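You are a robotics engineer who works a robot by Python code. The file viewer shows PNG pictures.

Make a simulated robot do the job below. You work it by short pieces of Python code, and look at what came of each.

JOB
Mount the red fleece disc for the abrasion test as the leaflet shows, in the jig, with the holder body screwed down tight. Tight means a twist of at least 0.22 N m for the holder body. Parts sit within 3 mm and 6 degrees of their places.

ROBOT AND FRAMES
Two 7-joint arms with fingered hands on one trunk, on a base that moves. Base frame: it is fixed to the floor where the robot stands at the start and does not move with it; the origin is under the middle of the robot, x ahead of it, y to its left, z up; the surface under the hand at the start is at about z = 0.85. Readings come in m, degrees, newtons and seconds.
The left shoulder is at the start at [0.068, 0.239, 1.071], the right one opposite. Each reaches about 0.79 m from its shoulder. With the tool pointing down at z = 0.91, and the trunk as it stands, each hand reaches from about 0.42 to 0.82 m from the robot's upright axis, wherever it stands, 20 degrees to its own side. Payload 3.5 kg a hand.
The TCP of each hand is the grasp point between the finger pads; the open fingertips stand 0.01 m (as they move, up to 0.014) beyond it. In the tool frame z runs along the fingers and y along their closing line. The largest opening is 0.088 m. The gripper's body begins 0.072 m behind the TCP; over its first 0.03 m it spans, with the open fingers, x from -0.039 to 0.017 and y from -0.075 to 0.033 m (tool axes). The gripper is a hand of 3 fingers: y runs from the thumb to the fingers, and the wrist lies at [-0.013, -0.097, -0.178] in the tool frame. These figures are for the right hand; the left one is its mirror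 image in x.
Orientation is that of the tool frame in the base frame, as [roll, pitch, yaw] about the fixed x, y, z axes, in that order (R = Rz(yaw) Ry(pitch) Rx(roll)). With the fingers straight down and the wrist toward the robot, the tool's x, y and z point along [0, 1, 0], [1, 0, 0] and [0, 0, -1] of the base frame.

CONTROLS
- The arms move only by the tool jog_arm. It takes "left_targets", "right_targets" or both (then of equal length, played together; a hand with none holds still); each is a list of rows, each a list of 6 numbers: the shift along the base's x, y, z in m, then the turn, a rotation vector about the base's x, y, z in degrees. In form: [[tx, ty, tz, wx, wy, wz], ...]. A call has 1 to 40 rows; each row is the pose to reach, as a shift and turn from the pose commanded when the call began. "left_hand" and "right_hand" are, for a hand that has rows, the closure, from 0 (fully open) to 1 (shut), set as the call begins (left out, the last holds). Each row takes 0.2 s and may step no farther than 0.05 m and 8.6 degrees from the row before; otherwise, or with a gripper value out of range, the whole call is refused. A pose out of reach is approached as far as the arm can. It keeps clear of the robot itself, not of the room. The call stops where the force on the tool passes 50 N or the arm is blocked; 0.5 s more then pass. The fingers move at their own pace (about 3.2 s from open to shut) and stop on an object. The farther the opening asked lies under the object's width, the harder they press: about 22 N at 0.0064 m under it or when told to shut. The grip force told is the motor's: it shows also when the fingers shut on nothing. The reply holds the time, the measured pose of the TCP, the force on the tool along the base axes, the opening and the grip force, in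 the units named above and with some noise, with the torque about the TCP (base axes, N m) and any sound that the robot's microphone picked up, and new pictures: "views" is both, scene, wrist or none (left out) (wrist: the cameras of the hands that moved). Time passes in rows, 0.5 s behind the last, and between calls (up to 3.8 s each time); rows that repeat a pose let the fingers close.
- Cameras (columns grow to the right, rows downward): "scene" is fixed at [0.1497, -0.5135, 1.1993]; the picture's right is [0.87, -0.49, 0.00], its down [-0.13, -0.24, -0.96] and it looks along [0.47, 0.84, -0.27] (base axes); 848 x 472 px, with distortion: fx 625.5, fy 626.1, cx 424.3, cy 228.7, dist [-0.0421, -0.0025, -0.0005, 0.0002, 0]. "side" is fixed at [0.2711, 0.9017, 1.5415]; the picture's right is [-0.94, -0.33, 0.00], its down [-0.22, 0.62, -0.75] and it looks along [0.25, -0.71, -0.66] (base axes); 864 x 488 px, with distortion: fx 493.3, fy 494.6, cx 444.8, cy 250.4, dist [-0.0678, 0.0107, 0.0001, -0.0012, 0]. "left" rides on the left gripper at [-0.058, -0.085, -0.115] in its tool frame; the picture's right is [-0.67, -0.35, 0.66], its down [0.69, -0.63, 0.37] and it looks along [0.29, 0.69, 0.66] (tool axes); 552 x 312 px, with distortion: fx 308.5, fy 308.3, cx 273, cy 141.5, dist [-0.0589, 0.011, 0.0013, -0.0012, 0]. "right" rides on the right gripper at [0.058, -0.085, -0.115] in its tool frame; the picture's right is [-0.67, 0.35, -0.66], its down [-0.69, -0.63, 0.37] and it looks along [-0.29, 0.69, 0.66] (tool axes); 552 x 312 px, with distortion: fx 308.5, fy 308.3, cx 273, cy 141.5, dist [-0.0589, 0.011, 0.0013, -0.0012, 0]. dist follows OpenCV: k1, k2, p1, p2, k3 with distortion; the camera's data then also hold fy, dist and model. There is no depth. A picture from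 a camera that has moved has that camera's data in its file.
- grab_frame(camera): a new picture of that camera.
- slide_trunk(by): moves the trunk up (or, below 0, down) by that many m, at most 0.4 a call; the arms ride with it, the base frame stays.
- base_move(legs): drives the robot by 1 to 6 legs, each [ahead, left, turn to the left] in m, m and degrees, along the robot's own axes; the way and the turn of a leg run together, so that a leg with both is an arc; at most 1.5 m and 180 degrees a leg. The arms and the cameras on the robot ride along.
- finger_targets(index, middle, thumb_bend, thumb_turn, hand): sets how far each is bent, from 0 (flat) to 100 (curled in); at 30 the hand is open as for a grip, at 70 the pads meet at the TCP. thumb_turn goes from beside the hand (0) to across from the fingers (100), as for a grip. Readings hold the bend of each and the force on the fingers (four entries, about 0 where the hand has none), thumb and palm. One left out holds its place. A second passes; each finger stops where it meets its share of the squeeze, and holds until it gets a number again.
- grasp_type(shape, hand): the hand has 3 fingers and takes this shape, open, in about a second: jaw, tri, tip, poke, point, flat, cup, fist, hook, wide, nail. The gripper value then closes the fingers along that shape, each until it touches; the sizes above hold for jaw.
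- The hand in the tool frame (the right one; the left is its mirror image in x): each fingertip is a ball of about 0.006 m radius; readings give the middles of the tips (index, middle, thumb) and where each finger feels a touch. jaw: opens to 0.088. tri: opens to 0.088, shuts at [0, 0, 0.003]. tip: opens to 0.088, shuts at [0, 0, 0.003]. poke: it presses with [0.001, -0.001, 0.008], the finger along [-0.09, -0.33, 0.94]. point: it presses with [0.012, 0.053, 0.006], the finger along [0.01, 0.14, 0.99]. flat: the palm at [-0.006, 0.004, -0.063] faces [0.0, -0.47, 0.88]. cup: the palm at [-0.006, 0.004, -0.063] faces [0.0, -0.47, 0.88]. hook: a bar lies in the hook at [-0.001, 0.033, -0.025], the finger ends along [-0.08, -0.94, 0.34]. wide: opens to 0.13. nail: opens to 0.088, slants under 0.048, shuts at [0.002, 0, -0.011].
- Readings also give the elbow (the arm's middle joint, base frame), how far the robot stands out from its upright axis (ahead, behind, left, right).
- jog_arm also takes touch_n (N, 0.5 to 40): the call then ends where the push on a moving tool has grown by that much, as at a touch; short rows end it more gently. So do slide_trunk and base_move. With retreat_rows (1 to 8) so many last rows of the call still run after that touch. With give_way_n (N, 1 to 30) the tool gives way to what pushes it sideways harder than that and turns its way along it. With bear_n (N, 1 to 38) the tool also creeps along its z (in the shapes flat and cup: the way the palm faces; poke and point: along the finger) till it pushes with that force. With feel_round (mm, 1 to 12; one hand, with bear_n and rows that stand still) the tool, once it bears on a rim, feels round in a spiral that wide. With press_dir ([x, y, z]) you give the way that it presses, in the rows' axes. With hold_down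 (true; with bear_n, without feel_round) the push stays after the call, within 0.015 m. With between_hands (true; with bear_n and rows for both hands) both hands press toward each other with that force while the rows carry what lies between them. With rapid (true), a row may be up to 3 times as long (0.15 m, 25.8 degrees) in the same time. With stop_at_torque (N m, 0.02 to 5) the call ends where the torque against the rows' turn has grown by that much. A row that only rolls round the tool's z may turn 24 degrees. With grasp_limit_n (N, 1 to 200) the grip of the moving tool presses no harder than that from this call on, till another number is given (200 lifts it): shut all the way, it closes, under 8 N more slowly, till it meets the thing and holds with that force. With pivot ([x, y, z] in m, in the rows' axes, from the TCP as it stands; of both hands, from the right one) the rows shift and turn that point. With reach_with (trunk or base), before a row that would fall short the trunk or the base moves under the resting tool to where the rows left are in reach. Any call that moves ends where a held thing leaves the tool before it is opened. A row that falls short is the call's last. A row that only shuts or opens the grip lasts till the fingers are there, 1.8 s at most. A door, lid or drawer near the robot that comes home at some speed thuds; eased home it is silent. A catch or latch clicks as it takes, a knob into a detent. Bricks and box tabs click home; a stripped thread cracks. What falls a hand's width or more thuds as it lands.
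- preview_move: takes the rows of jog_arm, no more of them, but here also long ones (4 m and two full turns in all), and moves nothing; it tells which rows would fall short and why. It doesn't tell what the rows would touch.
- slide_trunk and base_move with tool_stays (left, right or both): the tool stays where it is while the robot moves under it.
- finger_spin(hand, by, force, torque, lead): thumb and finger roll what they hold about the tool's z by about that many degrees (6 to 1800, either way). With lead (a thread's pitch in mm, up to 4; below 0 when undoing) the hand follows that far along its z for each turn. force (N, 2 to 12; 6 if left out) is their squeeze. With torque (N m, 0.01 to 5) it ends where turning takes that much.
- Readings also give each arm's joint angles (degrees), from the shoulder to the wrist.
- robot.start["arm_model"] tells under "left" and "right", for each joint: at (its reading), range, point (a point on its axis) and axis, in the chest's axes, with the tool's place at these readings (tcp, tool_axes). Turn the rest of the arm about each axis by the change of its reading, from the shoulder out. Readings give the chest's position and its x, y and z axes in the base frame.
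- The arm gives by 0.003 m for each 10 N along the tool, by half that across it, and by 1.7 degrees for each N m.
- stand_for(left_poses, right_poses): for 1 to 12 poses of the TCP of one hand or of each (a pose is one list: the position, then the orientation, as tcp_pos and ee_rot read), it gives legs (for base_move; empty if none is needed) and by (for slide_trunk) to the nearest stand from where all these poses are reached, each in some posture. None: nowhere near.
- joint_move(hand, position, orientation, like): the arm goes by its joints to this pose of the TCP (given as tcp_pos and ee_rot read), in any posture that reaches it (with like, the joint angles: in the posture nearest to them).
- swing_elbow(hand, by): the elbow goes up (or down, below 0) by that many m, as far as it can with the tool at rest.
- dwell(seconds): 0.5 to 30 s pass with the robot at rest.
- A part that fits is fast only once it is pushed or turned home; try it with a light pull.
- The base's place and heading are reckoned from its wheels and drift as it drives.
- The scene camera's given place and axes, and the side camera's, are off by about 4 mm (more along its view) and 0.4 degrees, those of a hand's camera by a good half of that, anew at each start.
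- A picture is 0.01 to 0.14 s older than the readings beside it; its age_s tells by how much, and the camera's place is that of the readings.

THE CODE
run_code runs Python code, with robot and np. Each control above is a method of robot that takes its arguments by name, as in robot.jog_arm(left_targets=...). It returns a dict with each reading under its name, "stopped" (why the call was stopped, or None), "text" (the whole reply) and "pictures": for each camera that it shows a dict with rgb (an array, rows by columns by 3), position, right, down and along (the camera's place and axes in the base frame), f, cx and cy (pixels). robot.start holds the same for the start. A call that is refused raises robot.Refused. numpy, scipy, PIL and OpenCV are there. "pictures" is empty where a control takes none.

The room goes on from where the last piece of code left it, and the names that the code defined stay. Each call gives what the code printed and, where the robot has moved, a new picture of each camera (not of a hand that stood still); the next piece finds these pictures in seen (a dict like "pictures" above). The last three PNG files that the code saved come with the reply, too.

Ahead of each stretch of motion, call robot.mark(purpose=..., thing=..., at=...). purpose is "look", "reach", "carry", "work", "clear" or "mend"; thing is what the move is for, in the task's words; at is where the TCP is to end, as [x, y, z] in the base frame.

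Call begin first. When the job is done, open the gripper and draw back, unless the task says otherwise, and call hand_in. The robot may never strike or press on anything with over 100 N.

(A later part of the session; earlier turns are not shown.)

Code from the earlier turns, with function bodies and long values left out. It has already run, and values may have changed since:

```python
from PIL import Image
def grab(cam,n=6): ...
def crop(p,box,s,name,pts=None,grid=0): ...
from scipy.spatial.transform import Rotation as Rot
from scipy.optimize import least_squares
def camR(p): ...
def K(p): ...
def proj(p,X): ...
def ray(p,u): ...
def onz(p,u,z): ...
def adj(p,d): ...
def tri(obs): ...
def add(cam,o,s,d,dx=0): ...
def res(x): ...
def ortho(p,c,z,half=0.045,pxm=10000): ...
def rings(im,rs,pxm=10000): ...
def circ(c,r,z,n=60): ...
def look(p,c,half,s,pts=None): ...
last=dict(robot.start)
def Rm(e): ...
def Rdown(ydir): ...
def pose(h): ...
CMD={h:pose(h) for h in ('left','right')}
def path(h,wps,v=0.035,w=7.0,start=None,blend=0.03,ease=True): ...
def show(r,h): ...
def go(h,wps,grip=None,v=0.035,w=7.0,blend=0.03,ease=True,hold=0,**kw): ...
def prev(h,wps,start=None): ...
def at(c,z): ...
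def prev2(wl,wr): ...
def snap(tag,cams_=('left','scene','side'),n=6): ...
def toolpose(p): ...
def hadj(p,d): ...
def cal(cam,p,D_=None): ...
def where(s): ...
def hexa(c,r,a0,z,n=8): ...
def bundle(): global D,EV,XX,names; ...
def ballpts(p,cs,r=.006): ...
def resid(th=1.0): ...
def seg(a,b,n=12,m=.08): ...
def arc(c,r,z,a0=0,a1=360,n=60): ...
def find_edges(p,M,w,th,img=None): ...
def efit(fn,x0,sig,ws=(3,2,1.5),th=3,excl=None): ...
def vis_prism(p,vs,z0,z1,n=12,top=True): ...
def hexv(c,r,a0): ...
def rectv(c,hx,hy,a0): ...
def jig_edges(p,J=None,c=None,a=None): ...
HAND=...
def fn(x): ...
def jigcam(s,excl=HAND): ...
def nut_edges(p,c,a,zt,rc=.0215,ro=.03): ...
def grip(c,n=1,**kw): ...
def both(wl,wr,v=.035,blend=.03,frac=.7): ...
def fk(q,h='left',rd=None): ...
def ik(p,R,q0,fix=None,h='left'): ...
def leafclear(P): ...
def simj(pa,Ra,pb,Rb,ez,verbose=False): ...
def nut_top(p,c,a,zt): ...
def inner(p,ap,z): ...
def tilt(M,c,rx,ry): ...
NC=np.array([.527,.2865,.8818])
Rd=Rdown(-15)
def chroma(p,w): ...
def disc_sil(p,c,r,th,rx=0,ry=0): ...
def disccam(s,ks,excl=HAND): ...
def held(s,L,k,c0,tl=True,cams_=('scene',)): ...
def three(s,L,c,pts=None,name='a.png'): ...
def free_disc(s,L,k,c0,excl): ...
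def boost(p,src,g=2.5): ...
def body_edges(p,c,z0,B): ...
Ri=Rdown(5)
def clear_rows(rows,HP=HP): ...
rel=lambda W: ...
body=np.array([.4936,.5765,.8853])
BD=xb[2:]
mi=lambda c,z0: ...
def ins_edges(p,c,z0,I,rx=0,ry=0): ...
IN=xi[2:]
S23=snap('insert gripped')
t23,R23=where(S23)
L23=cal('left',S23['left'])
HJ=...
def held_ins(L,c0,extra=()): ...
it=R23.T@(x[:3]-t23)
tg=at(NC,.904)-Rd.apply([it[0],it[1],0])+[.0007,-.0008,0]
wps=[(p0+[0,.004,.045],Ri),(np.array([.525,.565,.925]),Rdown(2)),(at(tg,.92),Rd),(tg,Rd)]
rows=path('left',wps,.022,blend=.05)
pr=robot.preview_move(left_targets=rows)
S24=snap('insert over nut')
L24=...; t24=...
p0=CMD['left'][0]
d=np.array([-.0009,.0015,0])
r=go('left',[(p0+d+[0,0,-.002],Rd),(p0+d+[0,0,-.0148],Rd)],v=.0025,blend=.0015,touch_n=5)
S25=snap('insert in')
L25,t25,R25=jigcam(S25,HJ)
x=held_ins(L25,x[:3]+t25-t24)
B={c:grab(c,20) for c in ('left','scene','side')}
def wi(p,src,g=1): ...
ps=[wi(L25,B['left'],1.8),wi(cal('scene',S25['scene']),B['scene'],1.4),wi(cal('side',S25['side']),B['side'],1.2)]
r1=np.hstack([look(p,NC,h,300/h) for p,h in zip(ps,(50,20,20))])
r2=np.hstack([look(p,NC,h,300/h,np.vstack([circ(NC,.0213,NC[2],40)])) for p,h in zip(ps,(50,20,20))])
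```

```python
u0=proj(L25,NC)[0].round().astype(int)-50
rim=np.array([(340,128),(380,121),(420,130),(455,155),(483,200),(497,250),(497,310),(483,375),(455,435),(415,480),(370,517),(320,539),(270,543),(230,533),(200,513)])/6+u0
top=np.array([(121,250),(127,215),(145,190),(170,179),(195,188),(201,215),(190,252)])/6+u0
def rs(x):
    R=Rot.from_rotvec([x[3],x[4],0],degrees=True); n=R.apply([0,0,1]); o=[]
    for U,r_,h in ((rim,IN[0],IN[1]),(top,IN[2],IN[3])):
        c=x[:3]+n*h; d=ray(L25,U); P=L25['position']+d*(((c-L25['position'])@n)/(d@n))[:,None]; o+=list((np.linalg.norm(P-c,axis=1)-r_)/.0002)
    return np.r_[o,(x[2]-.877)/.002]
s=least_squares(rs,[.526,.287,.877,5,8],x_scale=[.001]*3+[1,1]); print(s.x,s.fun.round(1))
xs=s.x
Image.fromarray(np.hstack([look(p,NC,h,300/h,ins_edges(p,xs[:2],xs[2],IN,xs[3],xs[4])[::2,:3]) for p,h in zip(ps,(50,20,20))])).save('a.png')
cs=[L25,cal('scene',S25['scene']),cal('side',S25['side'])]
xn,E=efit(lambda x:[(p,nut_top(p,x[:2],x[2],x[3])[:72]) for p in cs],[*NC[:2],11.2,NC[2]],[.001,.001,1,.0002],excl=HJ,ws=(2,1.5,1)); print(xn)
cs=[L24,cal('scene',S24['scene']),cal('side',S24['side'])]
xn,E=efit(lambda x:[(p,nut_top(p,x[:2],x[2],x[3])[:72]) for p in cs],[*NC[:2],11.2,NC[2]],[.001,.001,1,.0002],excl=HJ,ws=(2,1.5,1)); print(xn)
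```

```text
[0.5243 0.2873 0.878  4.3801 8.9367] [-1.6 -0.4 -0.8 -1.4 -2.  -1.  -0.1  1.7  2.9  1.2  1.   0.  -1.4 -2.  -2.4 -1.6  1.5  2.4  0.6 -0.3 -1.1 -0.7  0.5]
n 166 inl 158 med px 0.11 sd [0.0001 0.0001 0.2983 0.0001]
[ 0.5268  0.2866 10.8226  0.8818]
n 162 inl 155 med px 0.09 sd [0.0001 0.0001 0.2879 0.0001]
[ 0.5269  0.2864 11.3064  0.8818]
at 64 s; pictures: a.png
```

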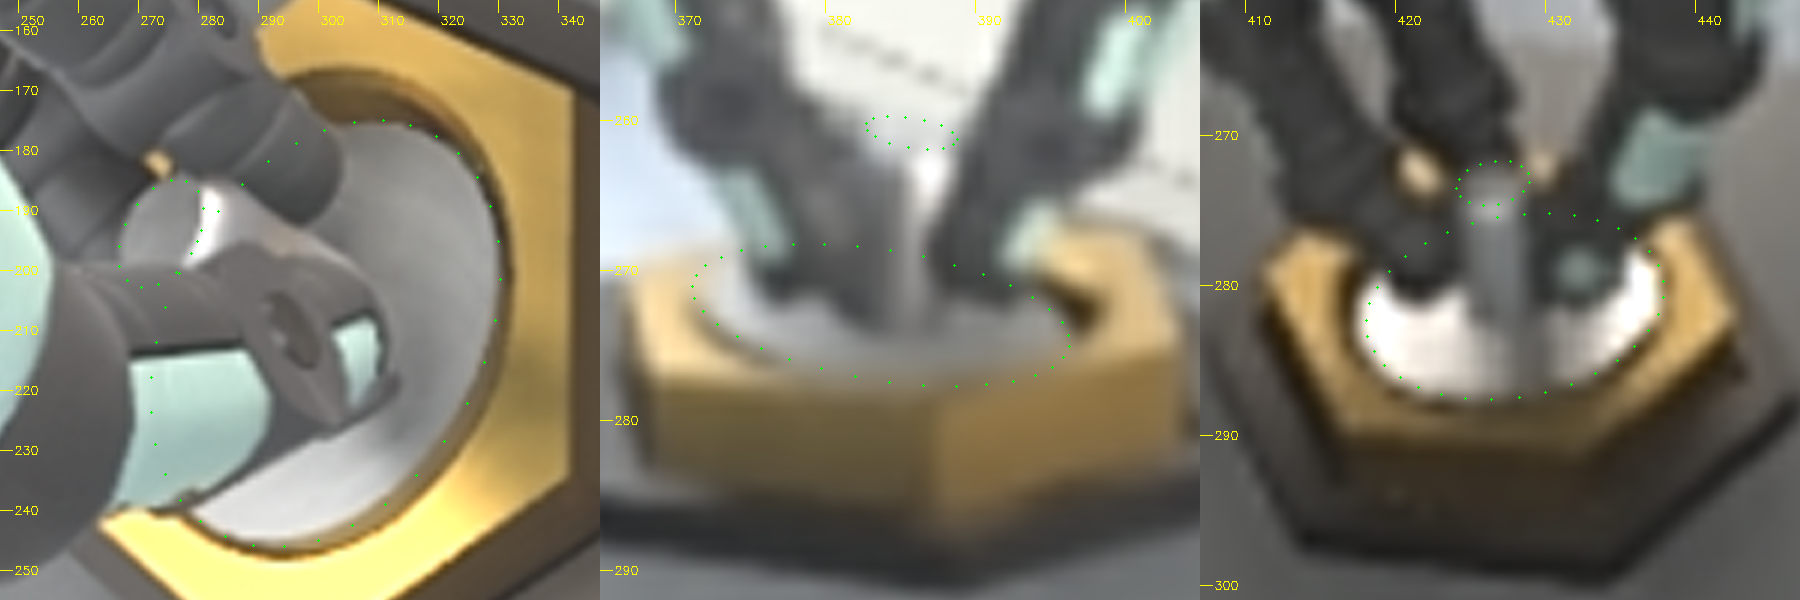

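```python
CMD['left']=(t25.copy(),Rd); p0=t25.copy(); d=np.array([.0018,-.0008,0])
robot.mark(purpose='mend',thing='holder insert',at=(p0+d-[0,0,.003]).tolist())
rows=[[.0018,-.0008,.0003,0,0,0],[.0018,-.0008,-.0004,0,0,0],[.0017,-.0007,-.0016,0,0,0],[.0014,-.0005,-.0028,0,0,0]]
r=robot.jog_arm(left_targets=rows,touch_n=4); last.update(r); show(r,'left')
S26=snap('insert in 2',n=12); L26,t26,R26=jigcam(S26,HJ); print((t26-t25)*1000)
ps=[wi(L26,S26['left'],1.8),wi(cal('scene',S26['scene']),S26['scene'],1.4),wi(cal('side',S26['side']),S26['side'],1.2)]
r1=np.hstack([look(p,NC,h,300/h) for p,h in zip(ps,(50,20,20))])
r2=np.hstack([look(p,NC,h,300/h,ins_edges(p,NC,.8725,IN)[::2,:3]) for p,h in zip(ps,(50,20,20))])
Image.fromarray(np.vstack([r1,r2])).save('a.png')
```

```text
t 65.3 stopped None
   tcp_pos [0.528, 0.2837, 0.8911]
   ee_rot [-180.0, 0.0, 75.3]
   wrist_force [0.1, 1.0, 0.8]
   wrist_torque [-0.01, -0.02, 0.01]
   width 0.0046
   finger_force 3.9
   bend [70.0, 70.0, 66.0, 100.0]
   finger forces [3.1, 4.0, 0.0, 0.0, 5.5, 0.0]
   fingertips [[-0.005, 0.0048, 0.0029], [0.0092, 0.0061, 0.0028], [-0.0007, -0.011, 0.0021]]
   joint angles [93.1, 92.8, -85.3, 120.7, 83.4, -52.8, 60.7]
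   elbow [0.2234, 0.5038, 1.146]
   ["left joints allow a turn about the tool's z of: [110.0, -80.0]", 'chest position: [0.0444, 0.0006, 1.0721]']
cam in tool [-0.0566 -0.0847 -0.1143] [[-0.6697, -0.3483, 0.6559], [0.6856, -0.6294, 0.3658], [0.2854, 0.6947, 0.6603]]
n 152 inl 120 med px 0.16 sd [0.0002 0.0002 0.0002 0.0014 0.0015 0.0012]
cam corr [-1.  -0.2 -0.4 -0.9  0.1  1.4] tcp [0.5278 0.2847 0.8902]
[ 0.8925  0.4815 -2.8443]
at 66 s; pictures: scene, side, a.png
```

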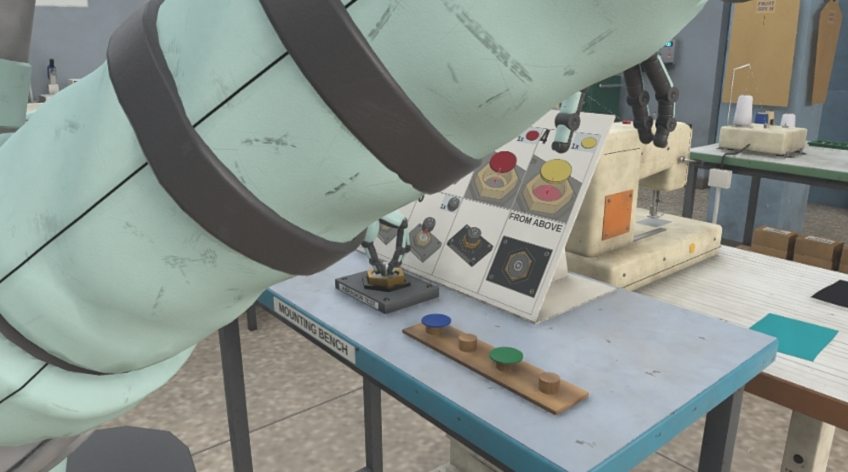

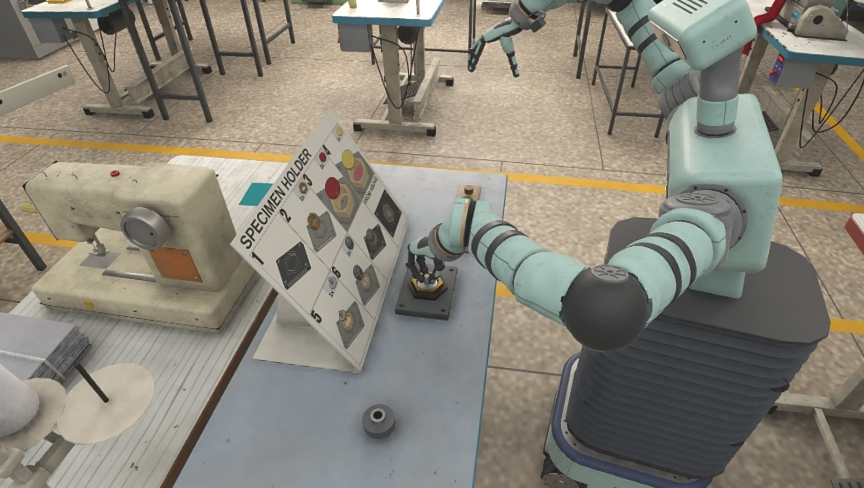

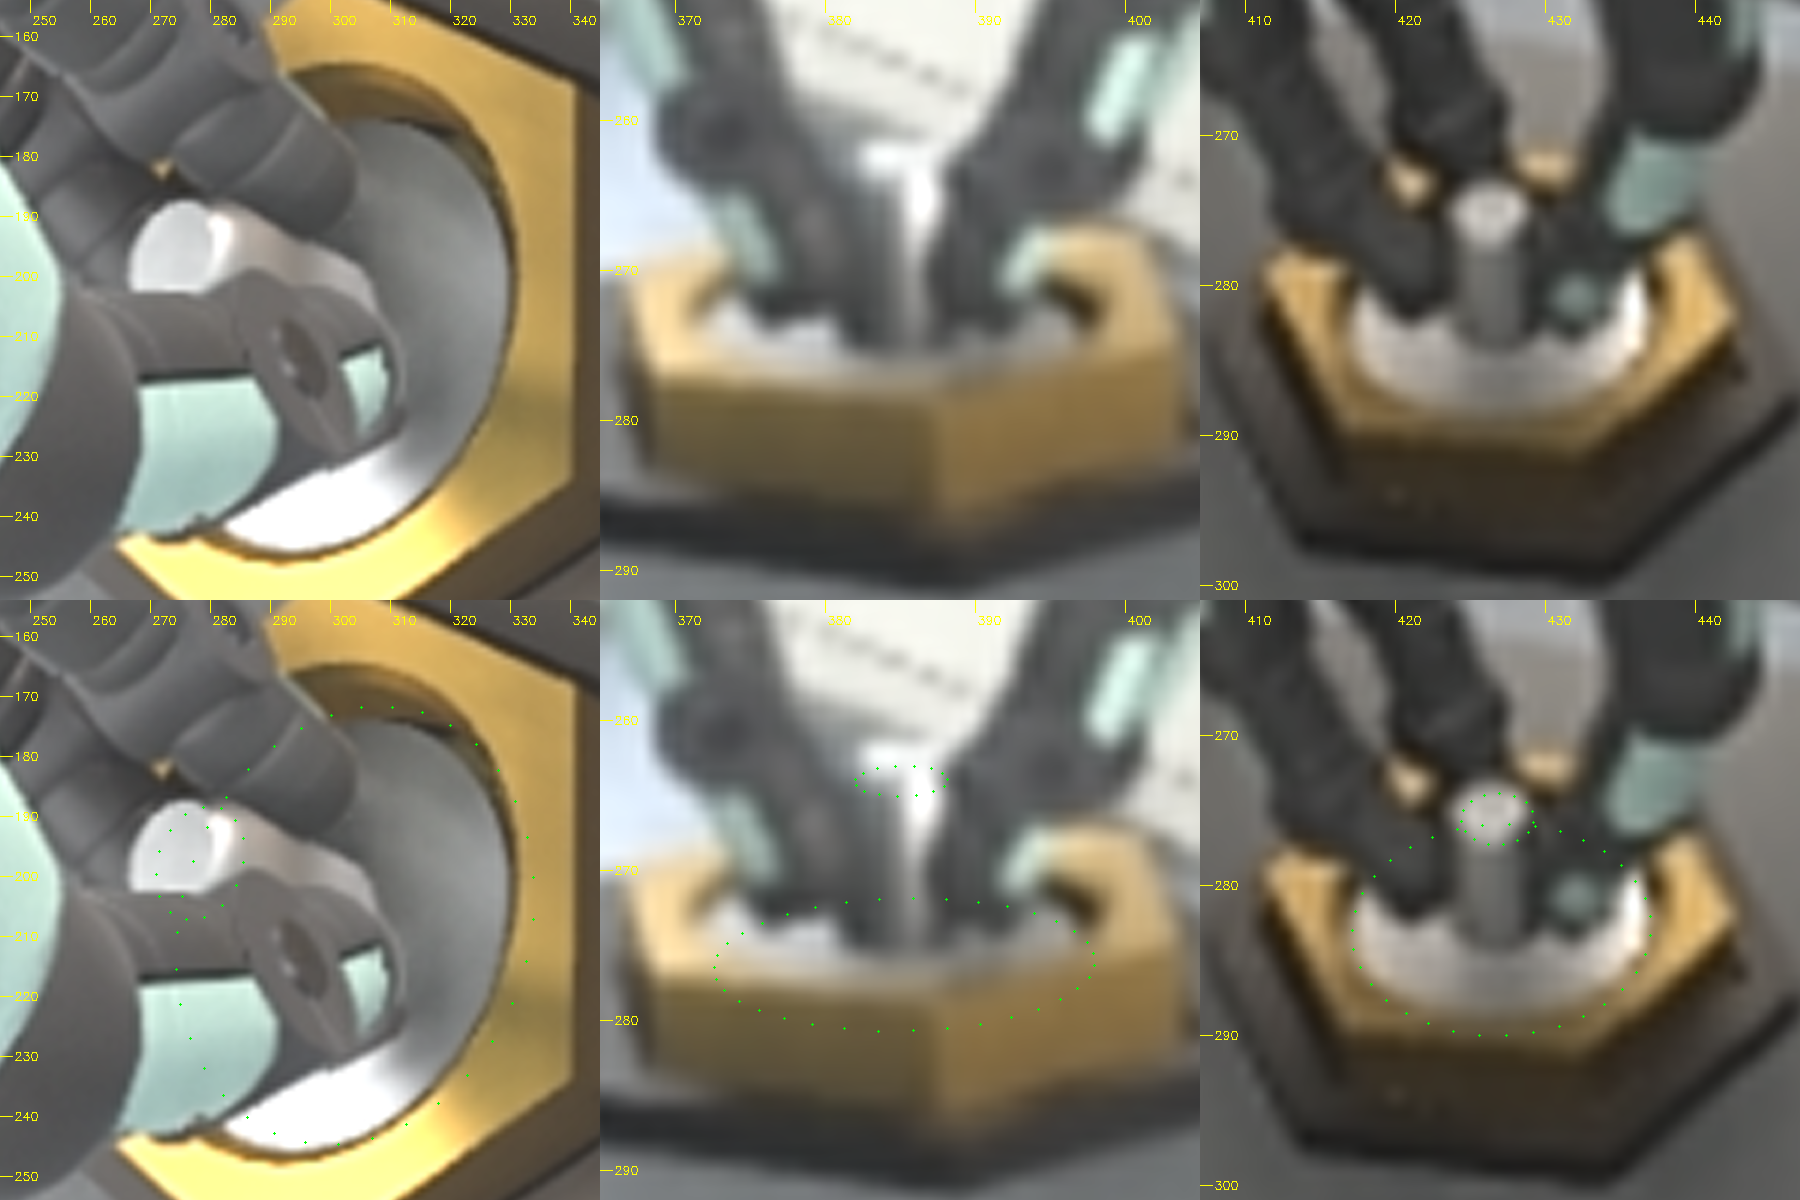

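```python
CMD['left']=(t26.copy(),Rd)
robot.mark(purpose='clear',thing='holder insert',at=t26.tolist())
r=grip(.82)
S27=snap('insert released',n=12); L27,t27,R27=jigcam(S27,HJ)
ps=[wi(L27,S27['left'],1.8),wi(cal('scene',S27['scene']),S27['scene'],1.4),wi(cal('side',S27['side']),S27['side'],1.2)]
r1=np.hstack([look(p,NC,h,300/h) for p,h in zip(ps,(50,20,20))])
r2=np.hstack([look(p,NC,h,300/h,ins_edges(p,NC,.8725,IN)[::2,:3]) for p,h in zip(ps,(50,20,20))])
Image.fromarray(np.vstack([r1,r2])).save('a.png')
```

```text
t 66.8 stopped None
   tcp_pos [0.5281, 0.2839, 0.8911]
   ee_rot [-180.0, 0.1, 75.3]
   wrist_force [1.1, 0.1, 0.3]
   wrist_torque [0.01, 0.01, -0.01]
   width 0.0156
   finger_force 0.0
   bend [64.0, 64.0, 62.0, 100.0]
   finger forces [0.0, 0.0, 0.0, 0.0, 0.0, 0.0]
   fingertips [[-0.0051, 0.013, 0.0034], [0.0109, 0.0132, 0.0036], [0.0006, -0.0148, 0.0022]]
   joint angles [93.1, 92.9, -85.3, 120.7, 83.3, -52.7, 60.7]
   elbow [0.2234, 0.5038, 1.146]
   ["left joints allow a turn about the tool's z of: [110.0, -80.0]", 'chest position: [0.0446, 0.001, 1.0722]']
cam in tool [-0.0573 -0.0847 -0.1144] [[-0.6686, -0.3483, 0.657], [0.6862, -0.6294, 0.3647], [0.2865, 0.6947, 0.6598]]
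n 149 inl 119 med px 0.17 sd [0.0002 0.0002 0.0002 0.0014 0.0015 0.0012]
cam corr [-1.  -0.3 -0.3 -0.9  0.2  1.4] tcp [0.5278 0.2845 0.8905]
at 67 s; pictures: scene, left, side, a.png
```

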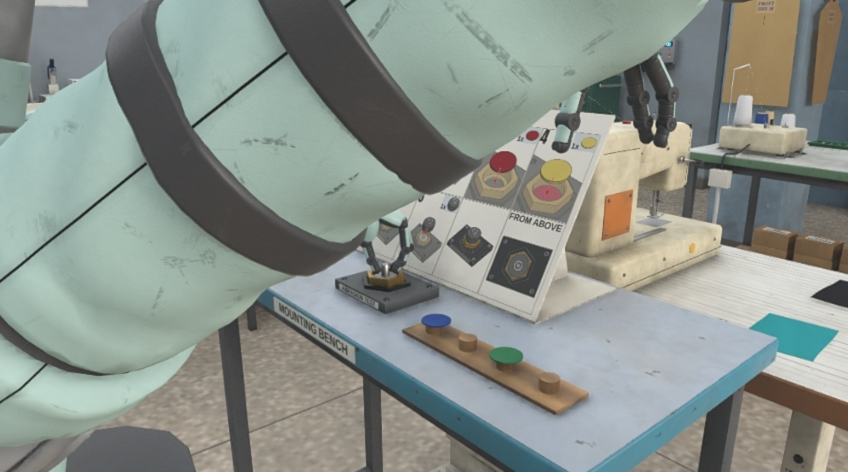

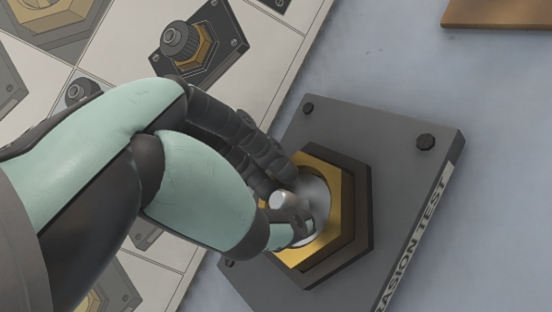

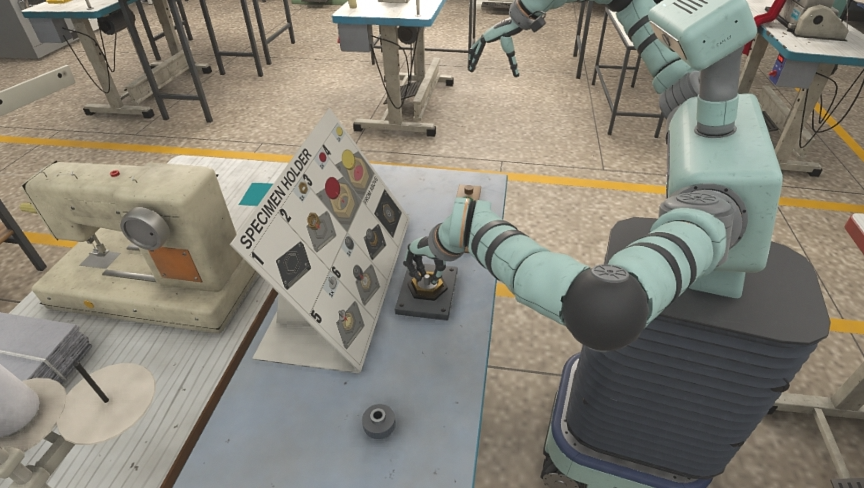

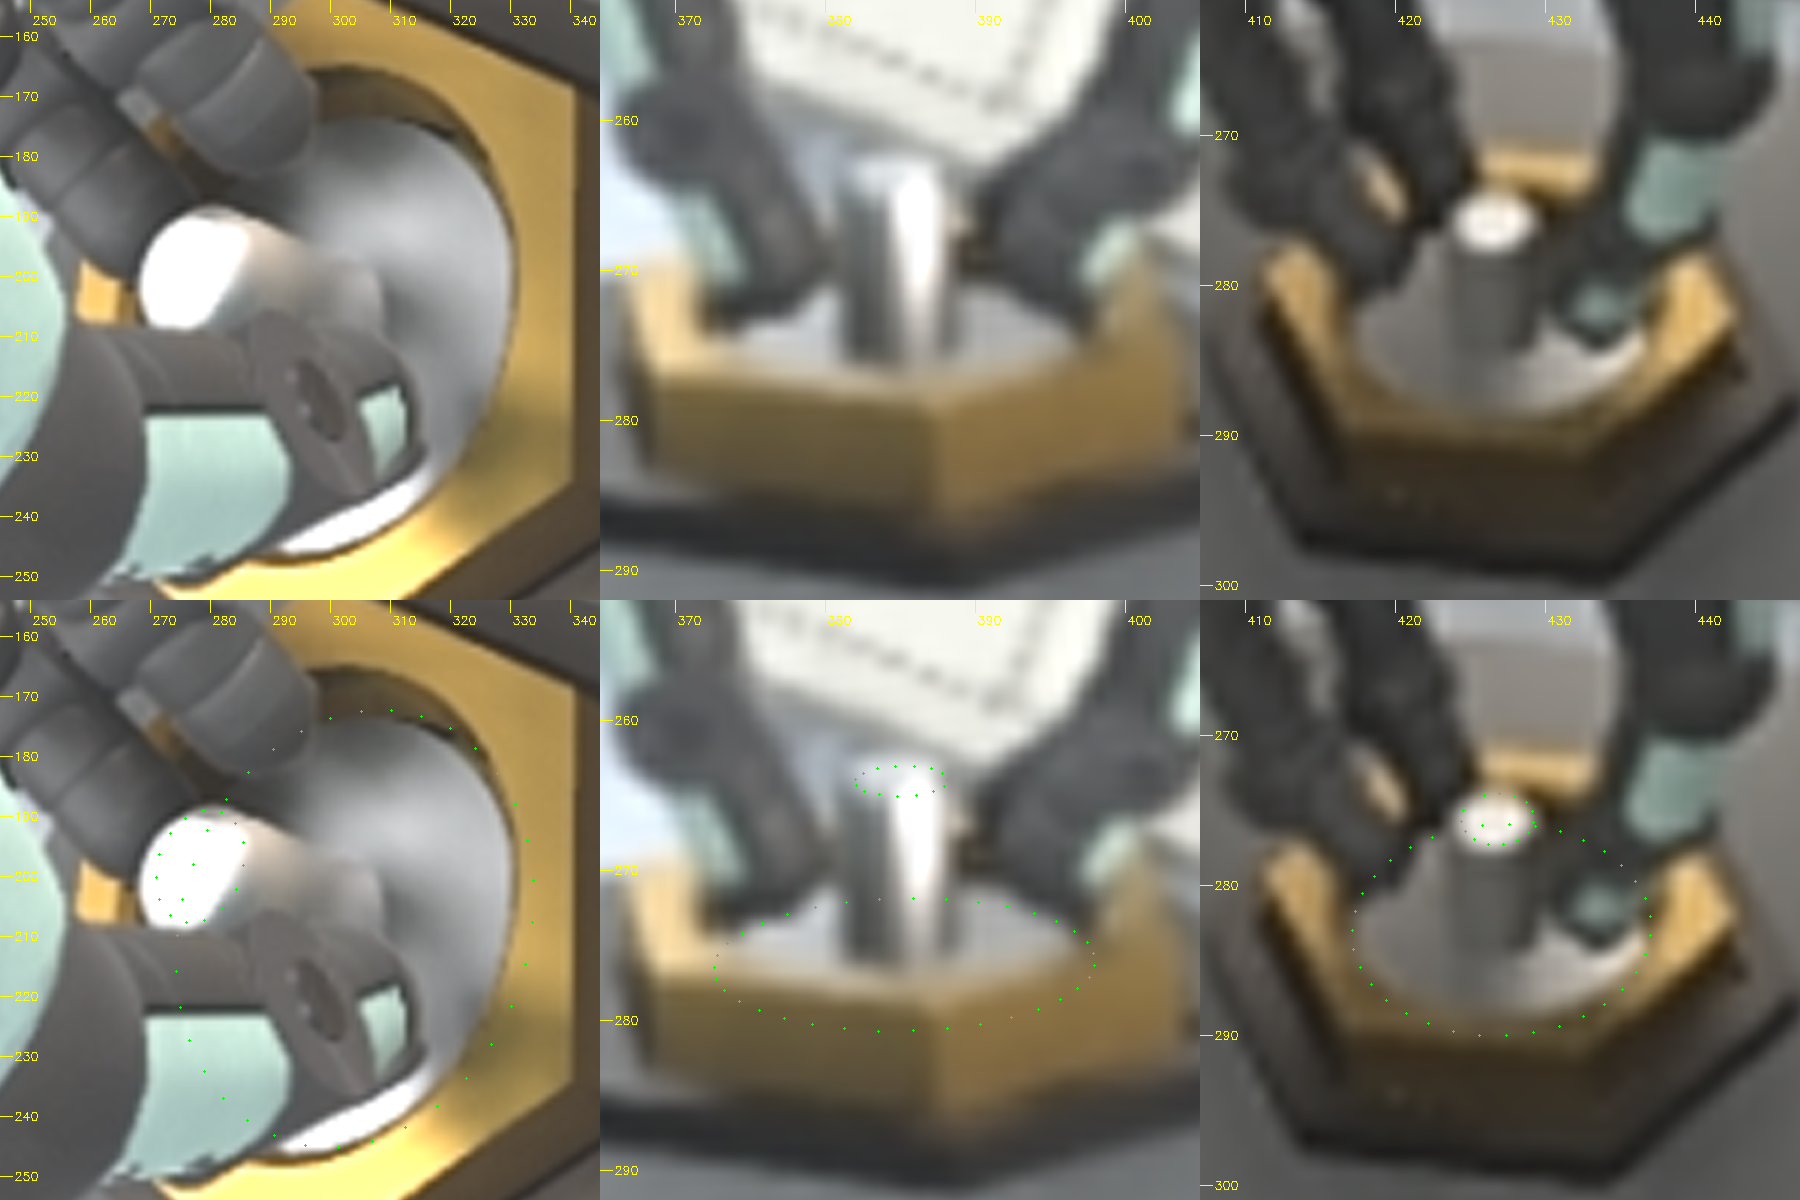

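```python
for yb in (0,20,40):
    Rb=Rdown(yb); gb=at(body,.8728)-Rb.apply([.002,-.0008,0])
    wps=[(CMD['left'][0]+[0,0,.04],Rd),(at(gb,.925),Rb),(gb,Rb)]
    rows=path('left',wps,.026,blend=.02)
    ext=rel([(at(gb,.93),Rb),(at(NC,.935),Rdown(55)),(at(NC,.90),Rdown(55)),(at(NC,.9),Rdown(0)),(at(NC,.9),Rdown(-60)),(at(NC,.9),Rdown(-110)),(at(NC,.9),Rdown(-125)),(at(NC,.897),Rdown(-30)),(at(NC,.897),Rdown(55)),(at(NC,.897),Rdown(-30)),(at(NC,.897),Rdown(-110))])
    print(yb,len(rows),robot.preview_move(left_targets=rows+ext)['text'])
print(np.array(rows)[:,:3]+CMD['left'][0])
```

```text
0 17 every row is in reach
left fingertips at the last pose, as now bent (base frame): [[0.517, 0.275, 0.894], [0.532, 0.27, 0.894], [0.532, 0.3, 0.895]]
20 17 every row is in reach
left fingertips at the last pose, as now bent (base frame): [[0.517, 0.275, 0.894], [0.532, 0.27, 0.894], [0.532, 0.3, 0.895]]
40 17 every row is in reach
left fingertips at the last pose, as now bent (base frame): [[0.517, 0.275, 0.894], [0.532, 0.27, 0.894], [0.532, 0.3, 0.895]]
[[0.5278 0.2847 0.9023]
 [0.5273 0.2898 0.9251]
 [0.5247 0.3127 0.9297]
 [0.5221 0.3367 0.9293]
 [0.5194 0.3607 0.9288]
 [0.5167 0.3847 0.9284]
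 [0.5141 0.4087 0.928 ]
 [0.5114 0.4327 0.9276]
 [0.5087 0.4567 0.9271]
 [0.506  0.4807 0.9267]
 [0.5034 0.5048 0.9263]
 [0.5007 0.5288 0.9258]
 [0.498  0.5528 0.9254]
 [0.4957 0.5733 0.916 ]
 [0.4955 0.5755 0.8921]
 [0.4955 0.5755 0.8788]
 [0.4955 0.5755 0.8728]]
at 67 s; pictures: scene, side
```

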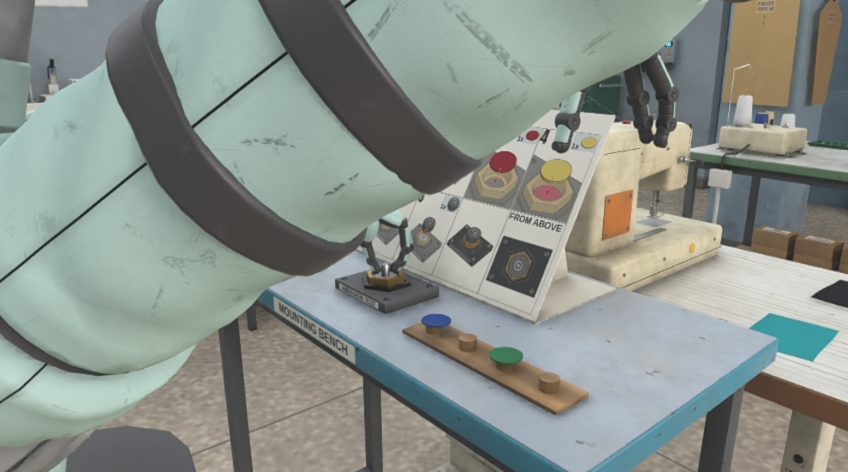

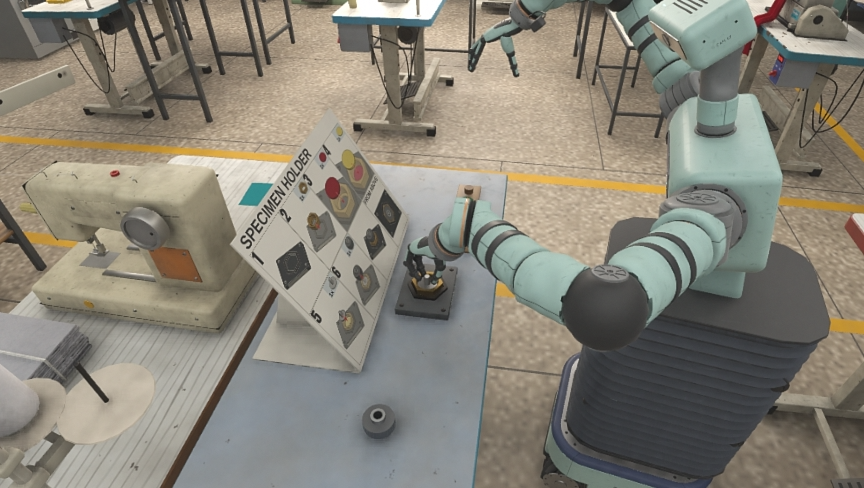

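```python
Rb=Rdown(25); gb=at(body,.8728)-Rb.apply([.002,-.0008,0])
wps=[(CMD['left'][0]+[0,0,.04],Rd),(at(gb,.925),Rb),(gb+[0,-.001,0],Rb)]
robot.mark(purpose='reach',thing='holder body',at=gb.tolist())
r=go('left',wps,grip=.22,v=.025,blend=.02,grasp_limit_n=14)
S28=snap('at body'); t28,R28=where(S28)
p=cal('left',S28['left']); Sd=cal('side',S28['side'])
xb2,E=efit(lambda x:[(p,body_edges(p,x[:2],x[2],BD))],[*body[:2],.8502],[.002,.002,.0007],ws=(5,2,1.2),excl=HAND); print(xb2); bt=R28.T@(xb2-t28); print(bt)
tips=t28+np.array(last['left_fingertips'])@R28.T
Image.fromarray(np.hstack([look(Sd,t28,37,12,np.vstack([ballpts(Sd,tips),body_edges(Sd,body[:2],.8502,BD)[:,:3]])),look(p,t28,74,6,body_edges(p,xb2[:2],xb2[2],BD)[:,:3])])).save('a.png')
cs=[cal('scene',S28['scene']),Sd]
Image.fromarray(np.hstack([look(q,NC,25,14,ins_edges(q,NC,.8725,IN)[::2,:3]) for q in cs])).save('b.png')
```

```text
t 70.6 stopped None
   tcp_pos [0.4956, 0.5716, 0.8736]
   ee_rot [-179.7, 0.1, 114.9]
   wrist_force [0.5, 0.7, 0.4]
   wrist_torque [0.03, 0.02, 0.0]
   width 0.0678
   finger_force 0.1
   bend [39.0, 39.0, 39.0, 99.0]
   finger forces [0.0, 0.0, 0.1, 0.0, 0.1, 0.0]
   fingertips [[-0.0047, 0.0399, 0.0035], [0.0109, 0.0401, 0.0029], [0.0, -0.0401, 0.0026]]
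   joint angles [79.6, 111.0, -88.2, 98.5, 89.5, -42.0, 56.1]
   elbow [0.1325, 0.5264, 1.158]
   ["left joints allow a turn about the tool's z of: [10.0, -100.0]", 'chest position: [0.0445, 0.0021, 1.0731]']
cam in tool [-0.0575 -0.0857 -0.1133] [[-0.6706, -0.3446, 0.6569], [0.6841, -0.6298, 0.368], [0.2869, 0.6961, 0.6581]]
true [0.4951 0.5722 0.8723] [-179.9834    0.0465  114.9824] err mm [-0.1 -1.9 -0.5]
n 72 inl 67 med px 0.22 sd [0.0002 0.0002 0.0003]
[0.4937 0.5746 0.8503]
[ 0.0028 -0.0002  0.022 ]
at 71 s; pictures: scene, left, side, a.png, b.png
```

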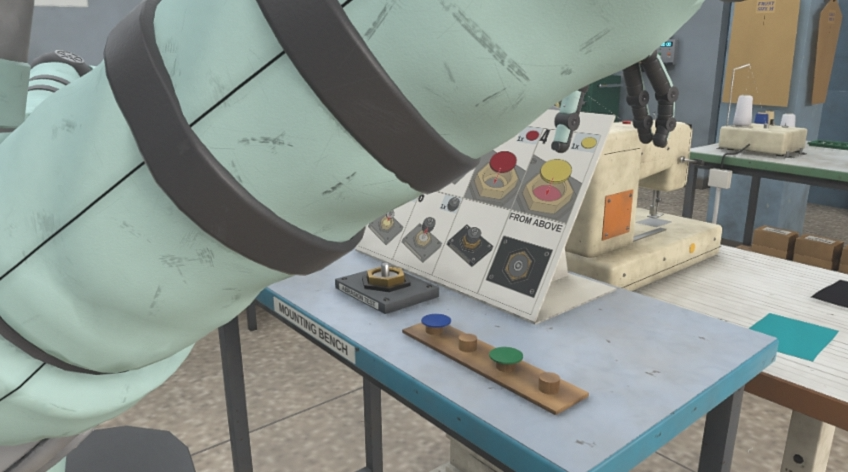

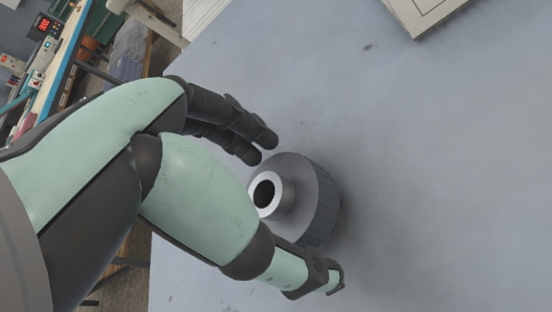

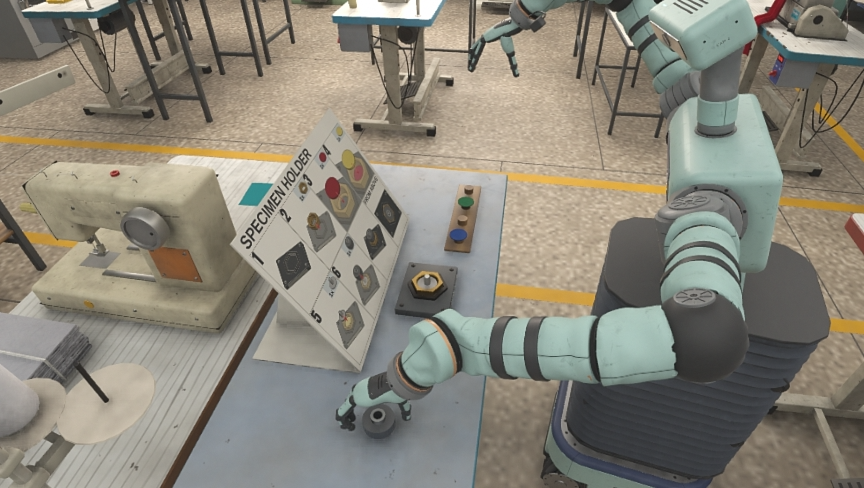

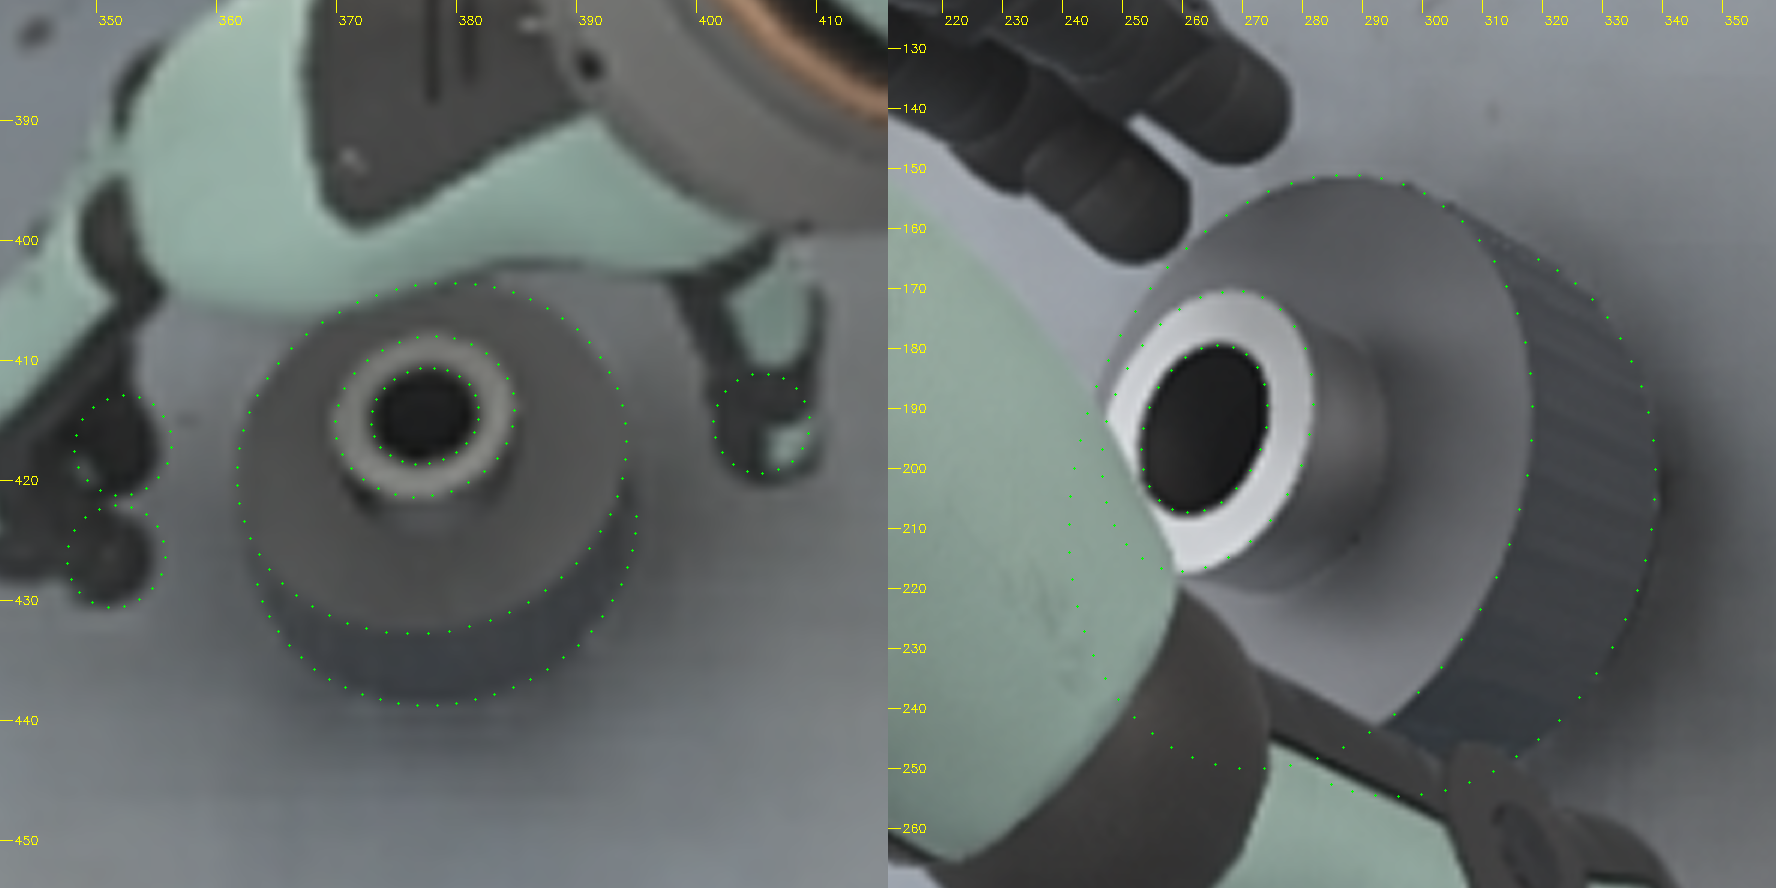

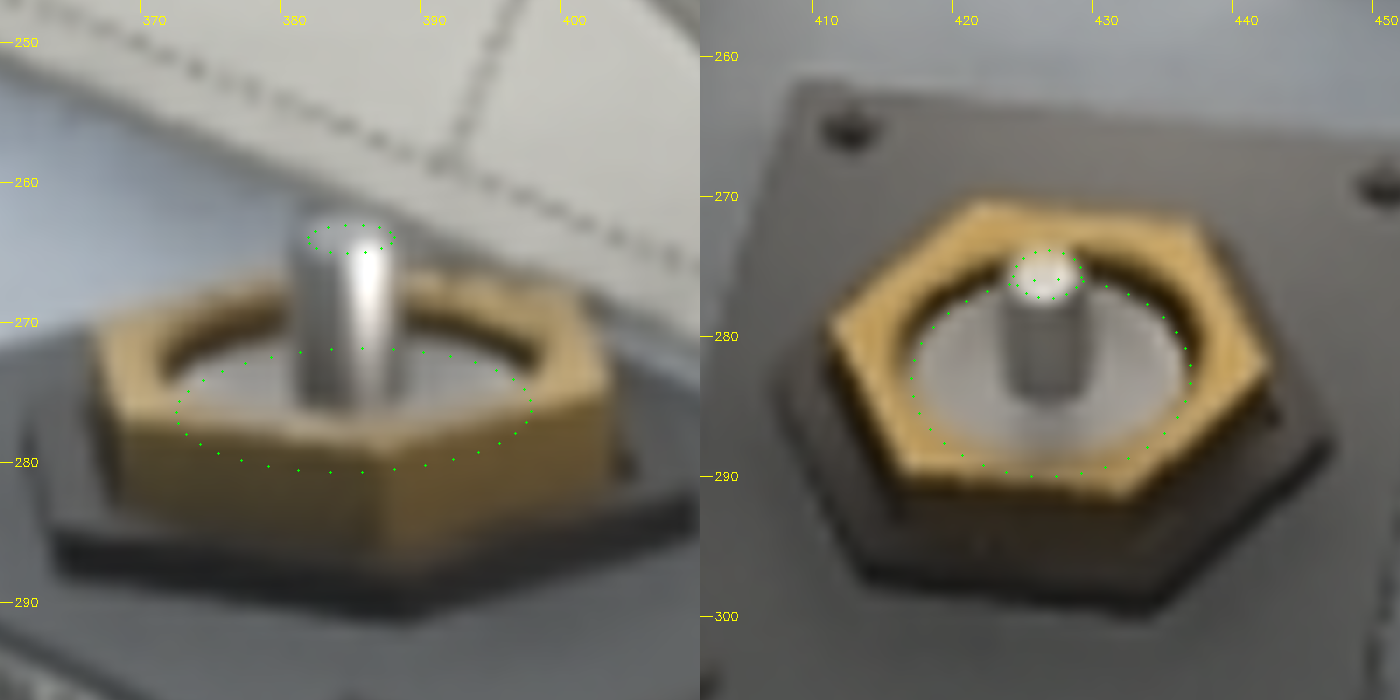

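```python
r=grip(1.0,grasp_limit_n=12)
S29=snap('body gripped'); t29,R29=where(S29)
HB=[(0,60),(190,75),(245,100),(284,145),(284,152),(250,180),(257,215),(300,228),(325,232),(332,260),(285,284),(220,275),(100,312),(0,312)]
def body_t(p,x): return tilt(body_edges(p,x[:2],x[2],BD),x[:3],x[3],x[4])
def held_body(L,c0,extra=(),sz=.0005,t0=(1e-3,1e-3)):
    x,E=efit(lambda x:[(p,body_t(p,x)) for p in (L,)+tuple(extra)],[*c0,*t0],[.0015,.0015,sz,3,3],ws=(4,2,1.2),excl=HB); print('body',x); return x
p=cal('left',S29['left']); x=held_body(p,t29+R29@bt); bt=R29.T@(x[:3]-t29); print(bt)
Image.fromarray(look(p,t29,74,6,body_t(p,x)[:,:3])).save('a.png')
```

```text
t 72.5 stopped None
   tcp_pos [0.4955, 0.5718, 0.8736]
   ee_rot [-179.7, 0.1, 114.9]
   wrist_force [0.3, -0.5, 0.4]
   wrist_torque [-0.02, -0.04, -0.01]
   width 0.0399
   finger_force 12.2
   bend [53.0, 52.0, 52.0, 100.0]
   finger forces [7.4, 4.2, 0.1, 0.0, 10.9, 0.0]
   fingertips [[-0.0051, 0.0247, 0.0028], [0.0098, 0.0253, 0.0028], [-0.0002, -0.0281, 0.002]]
   joint angles [79.6, 111.0, -88.2, 98.5, 89.5, -42.0, 56.1]
   elbow [0.1325, 0.5264, 1.158]
   ["left joints allow a turn about the tool's z of: [10.0, -100.0]", 'chest position: [0.0446, 0.0022, 1.0731]']
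cam in tool [-0.0576 -0.0858 -0.1133] [[-0.6703, -0.3448, 0.6572], [0.6843, -0.6298, 0.3676], [0.2871, 0.6961, 0.658]]
true [0.4949 0.5723 0.8723] [-179.9766    0.0173  114.9778] err mm [-0.2 -1.7 -0.5]
n 70 inl 58 med px 0.25 sd [0.0003 0.0002 0.0003 0.362  0.453 ]
body [ 0.4932  0.5746  0.8504 -0.2512 -0.2528]
[ 0.0028 -0.0006  0.022 ]
at 73 s; pictures: scene, left, side, a.png
```

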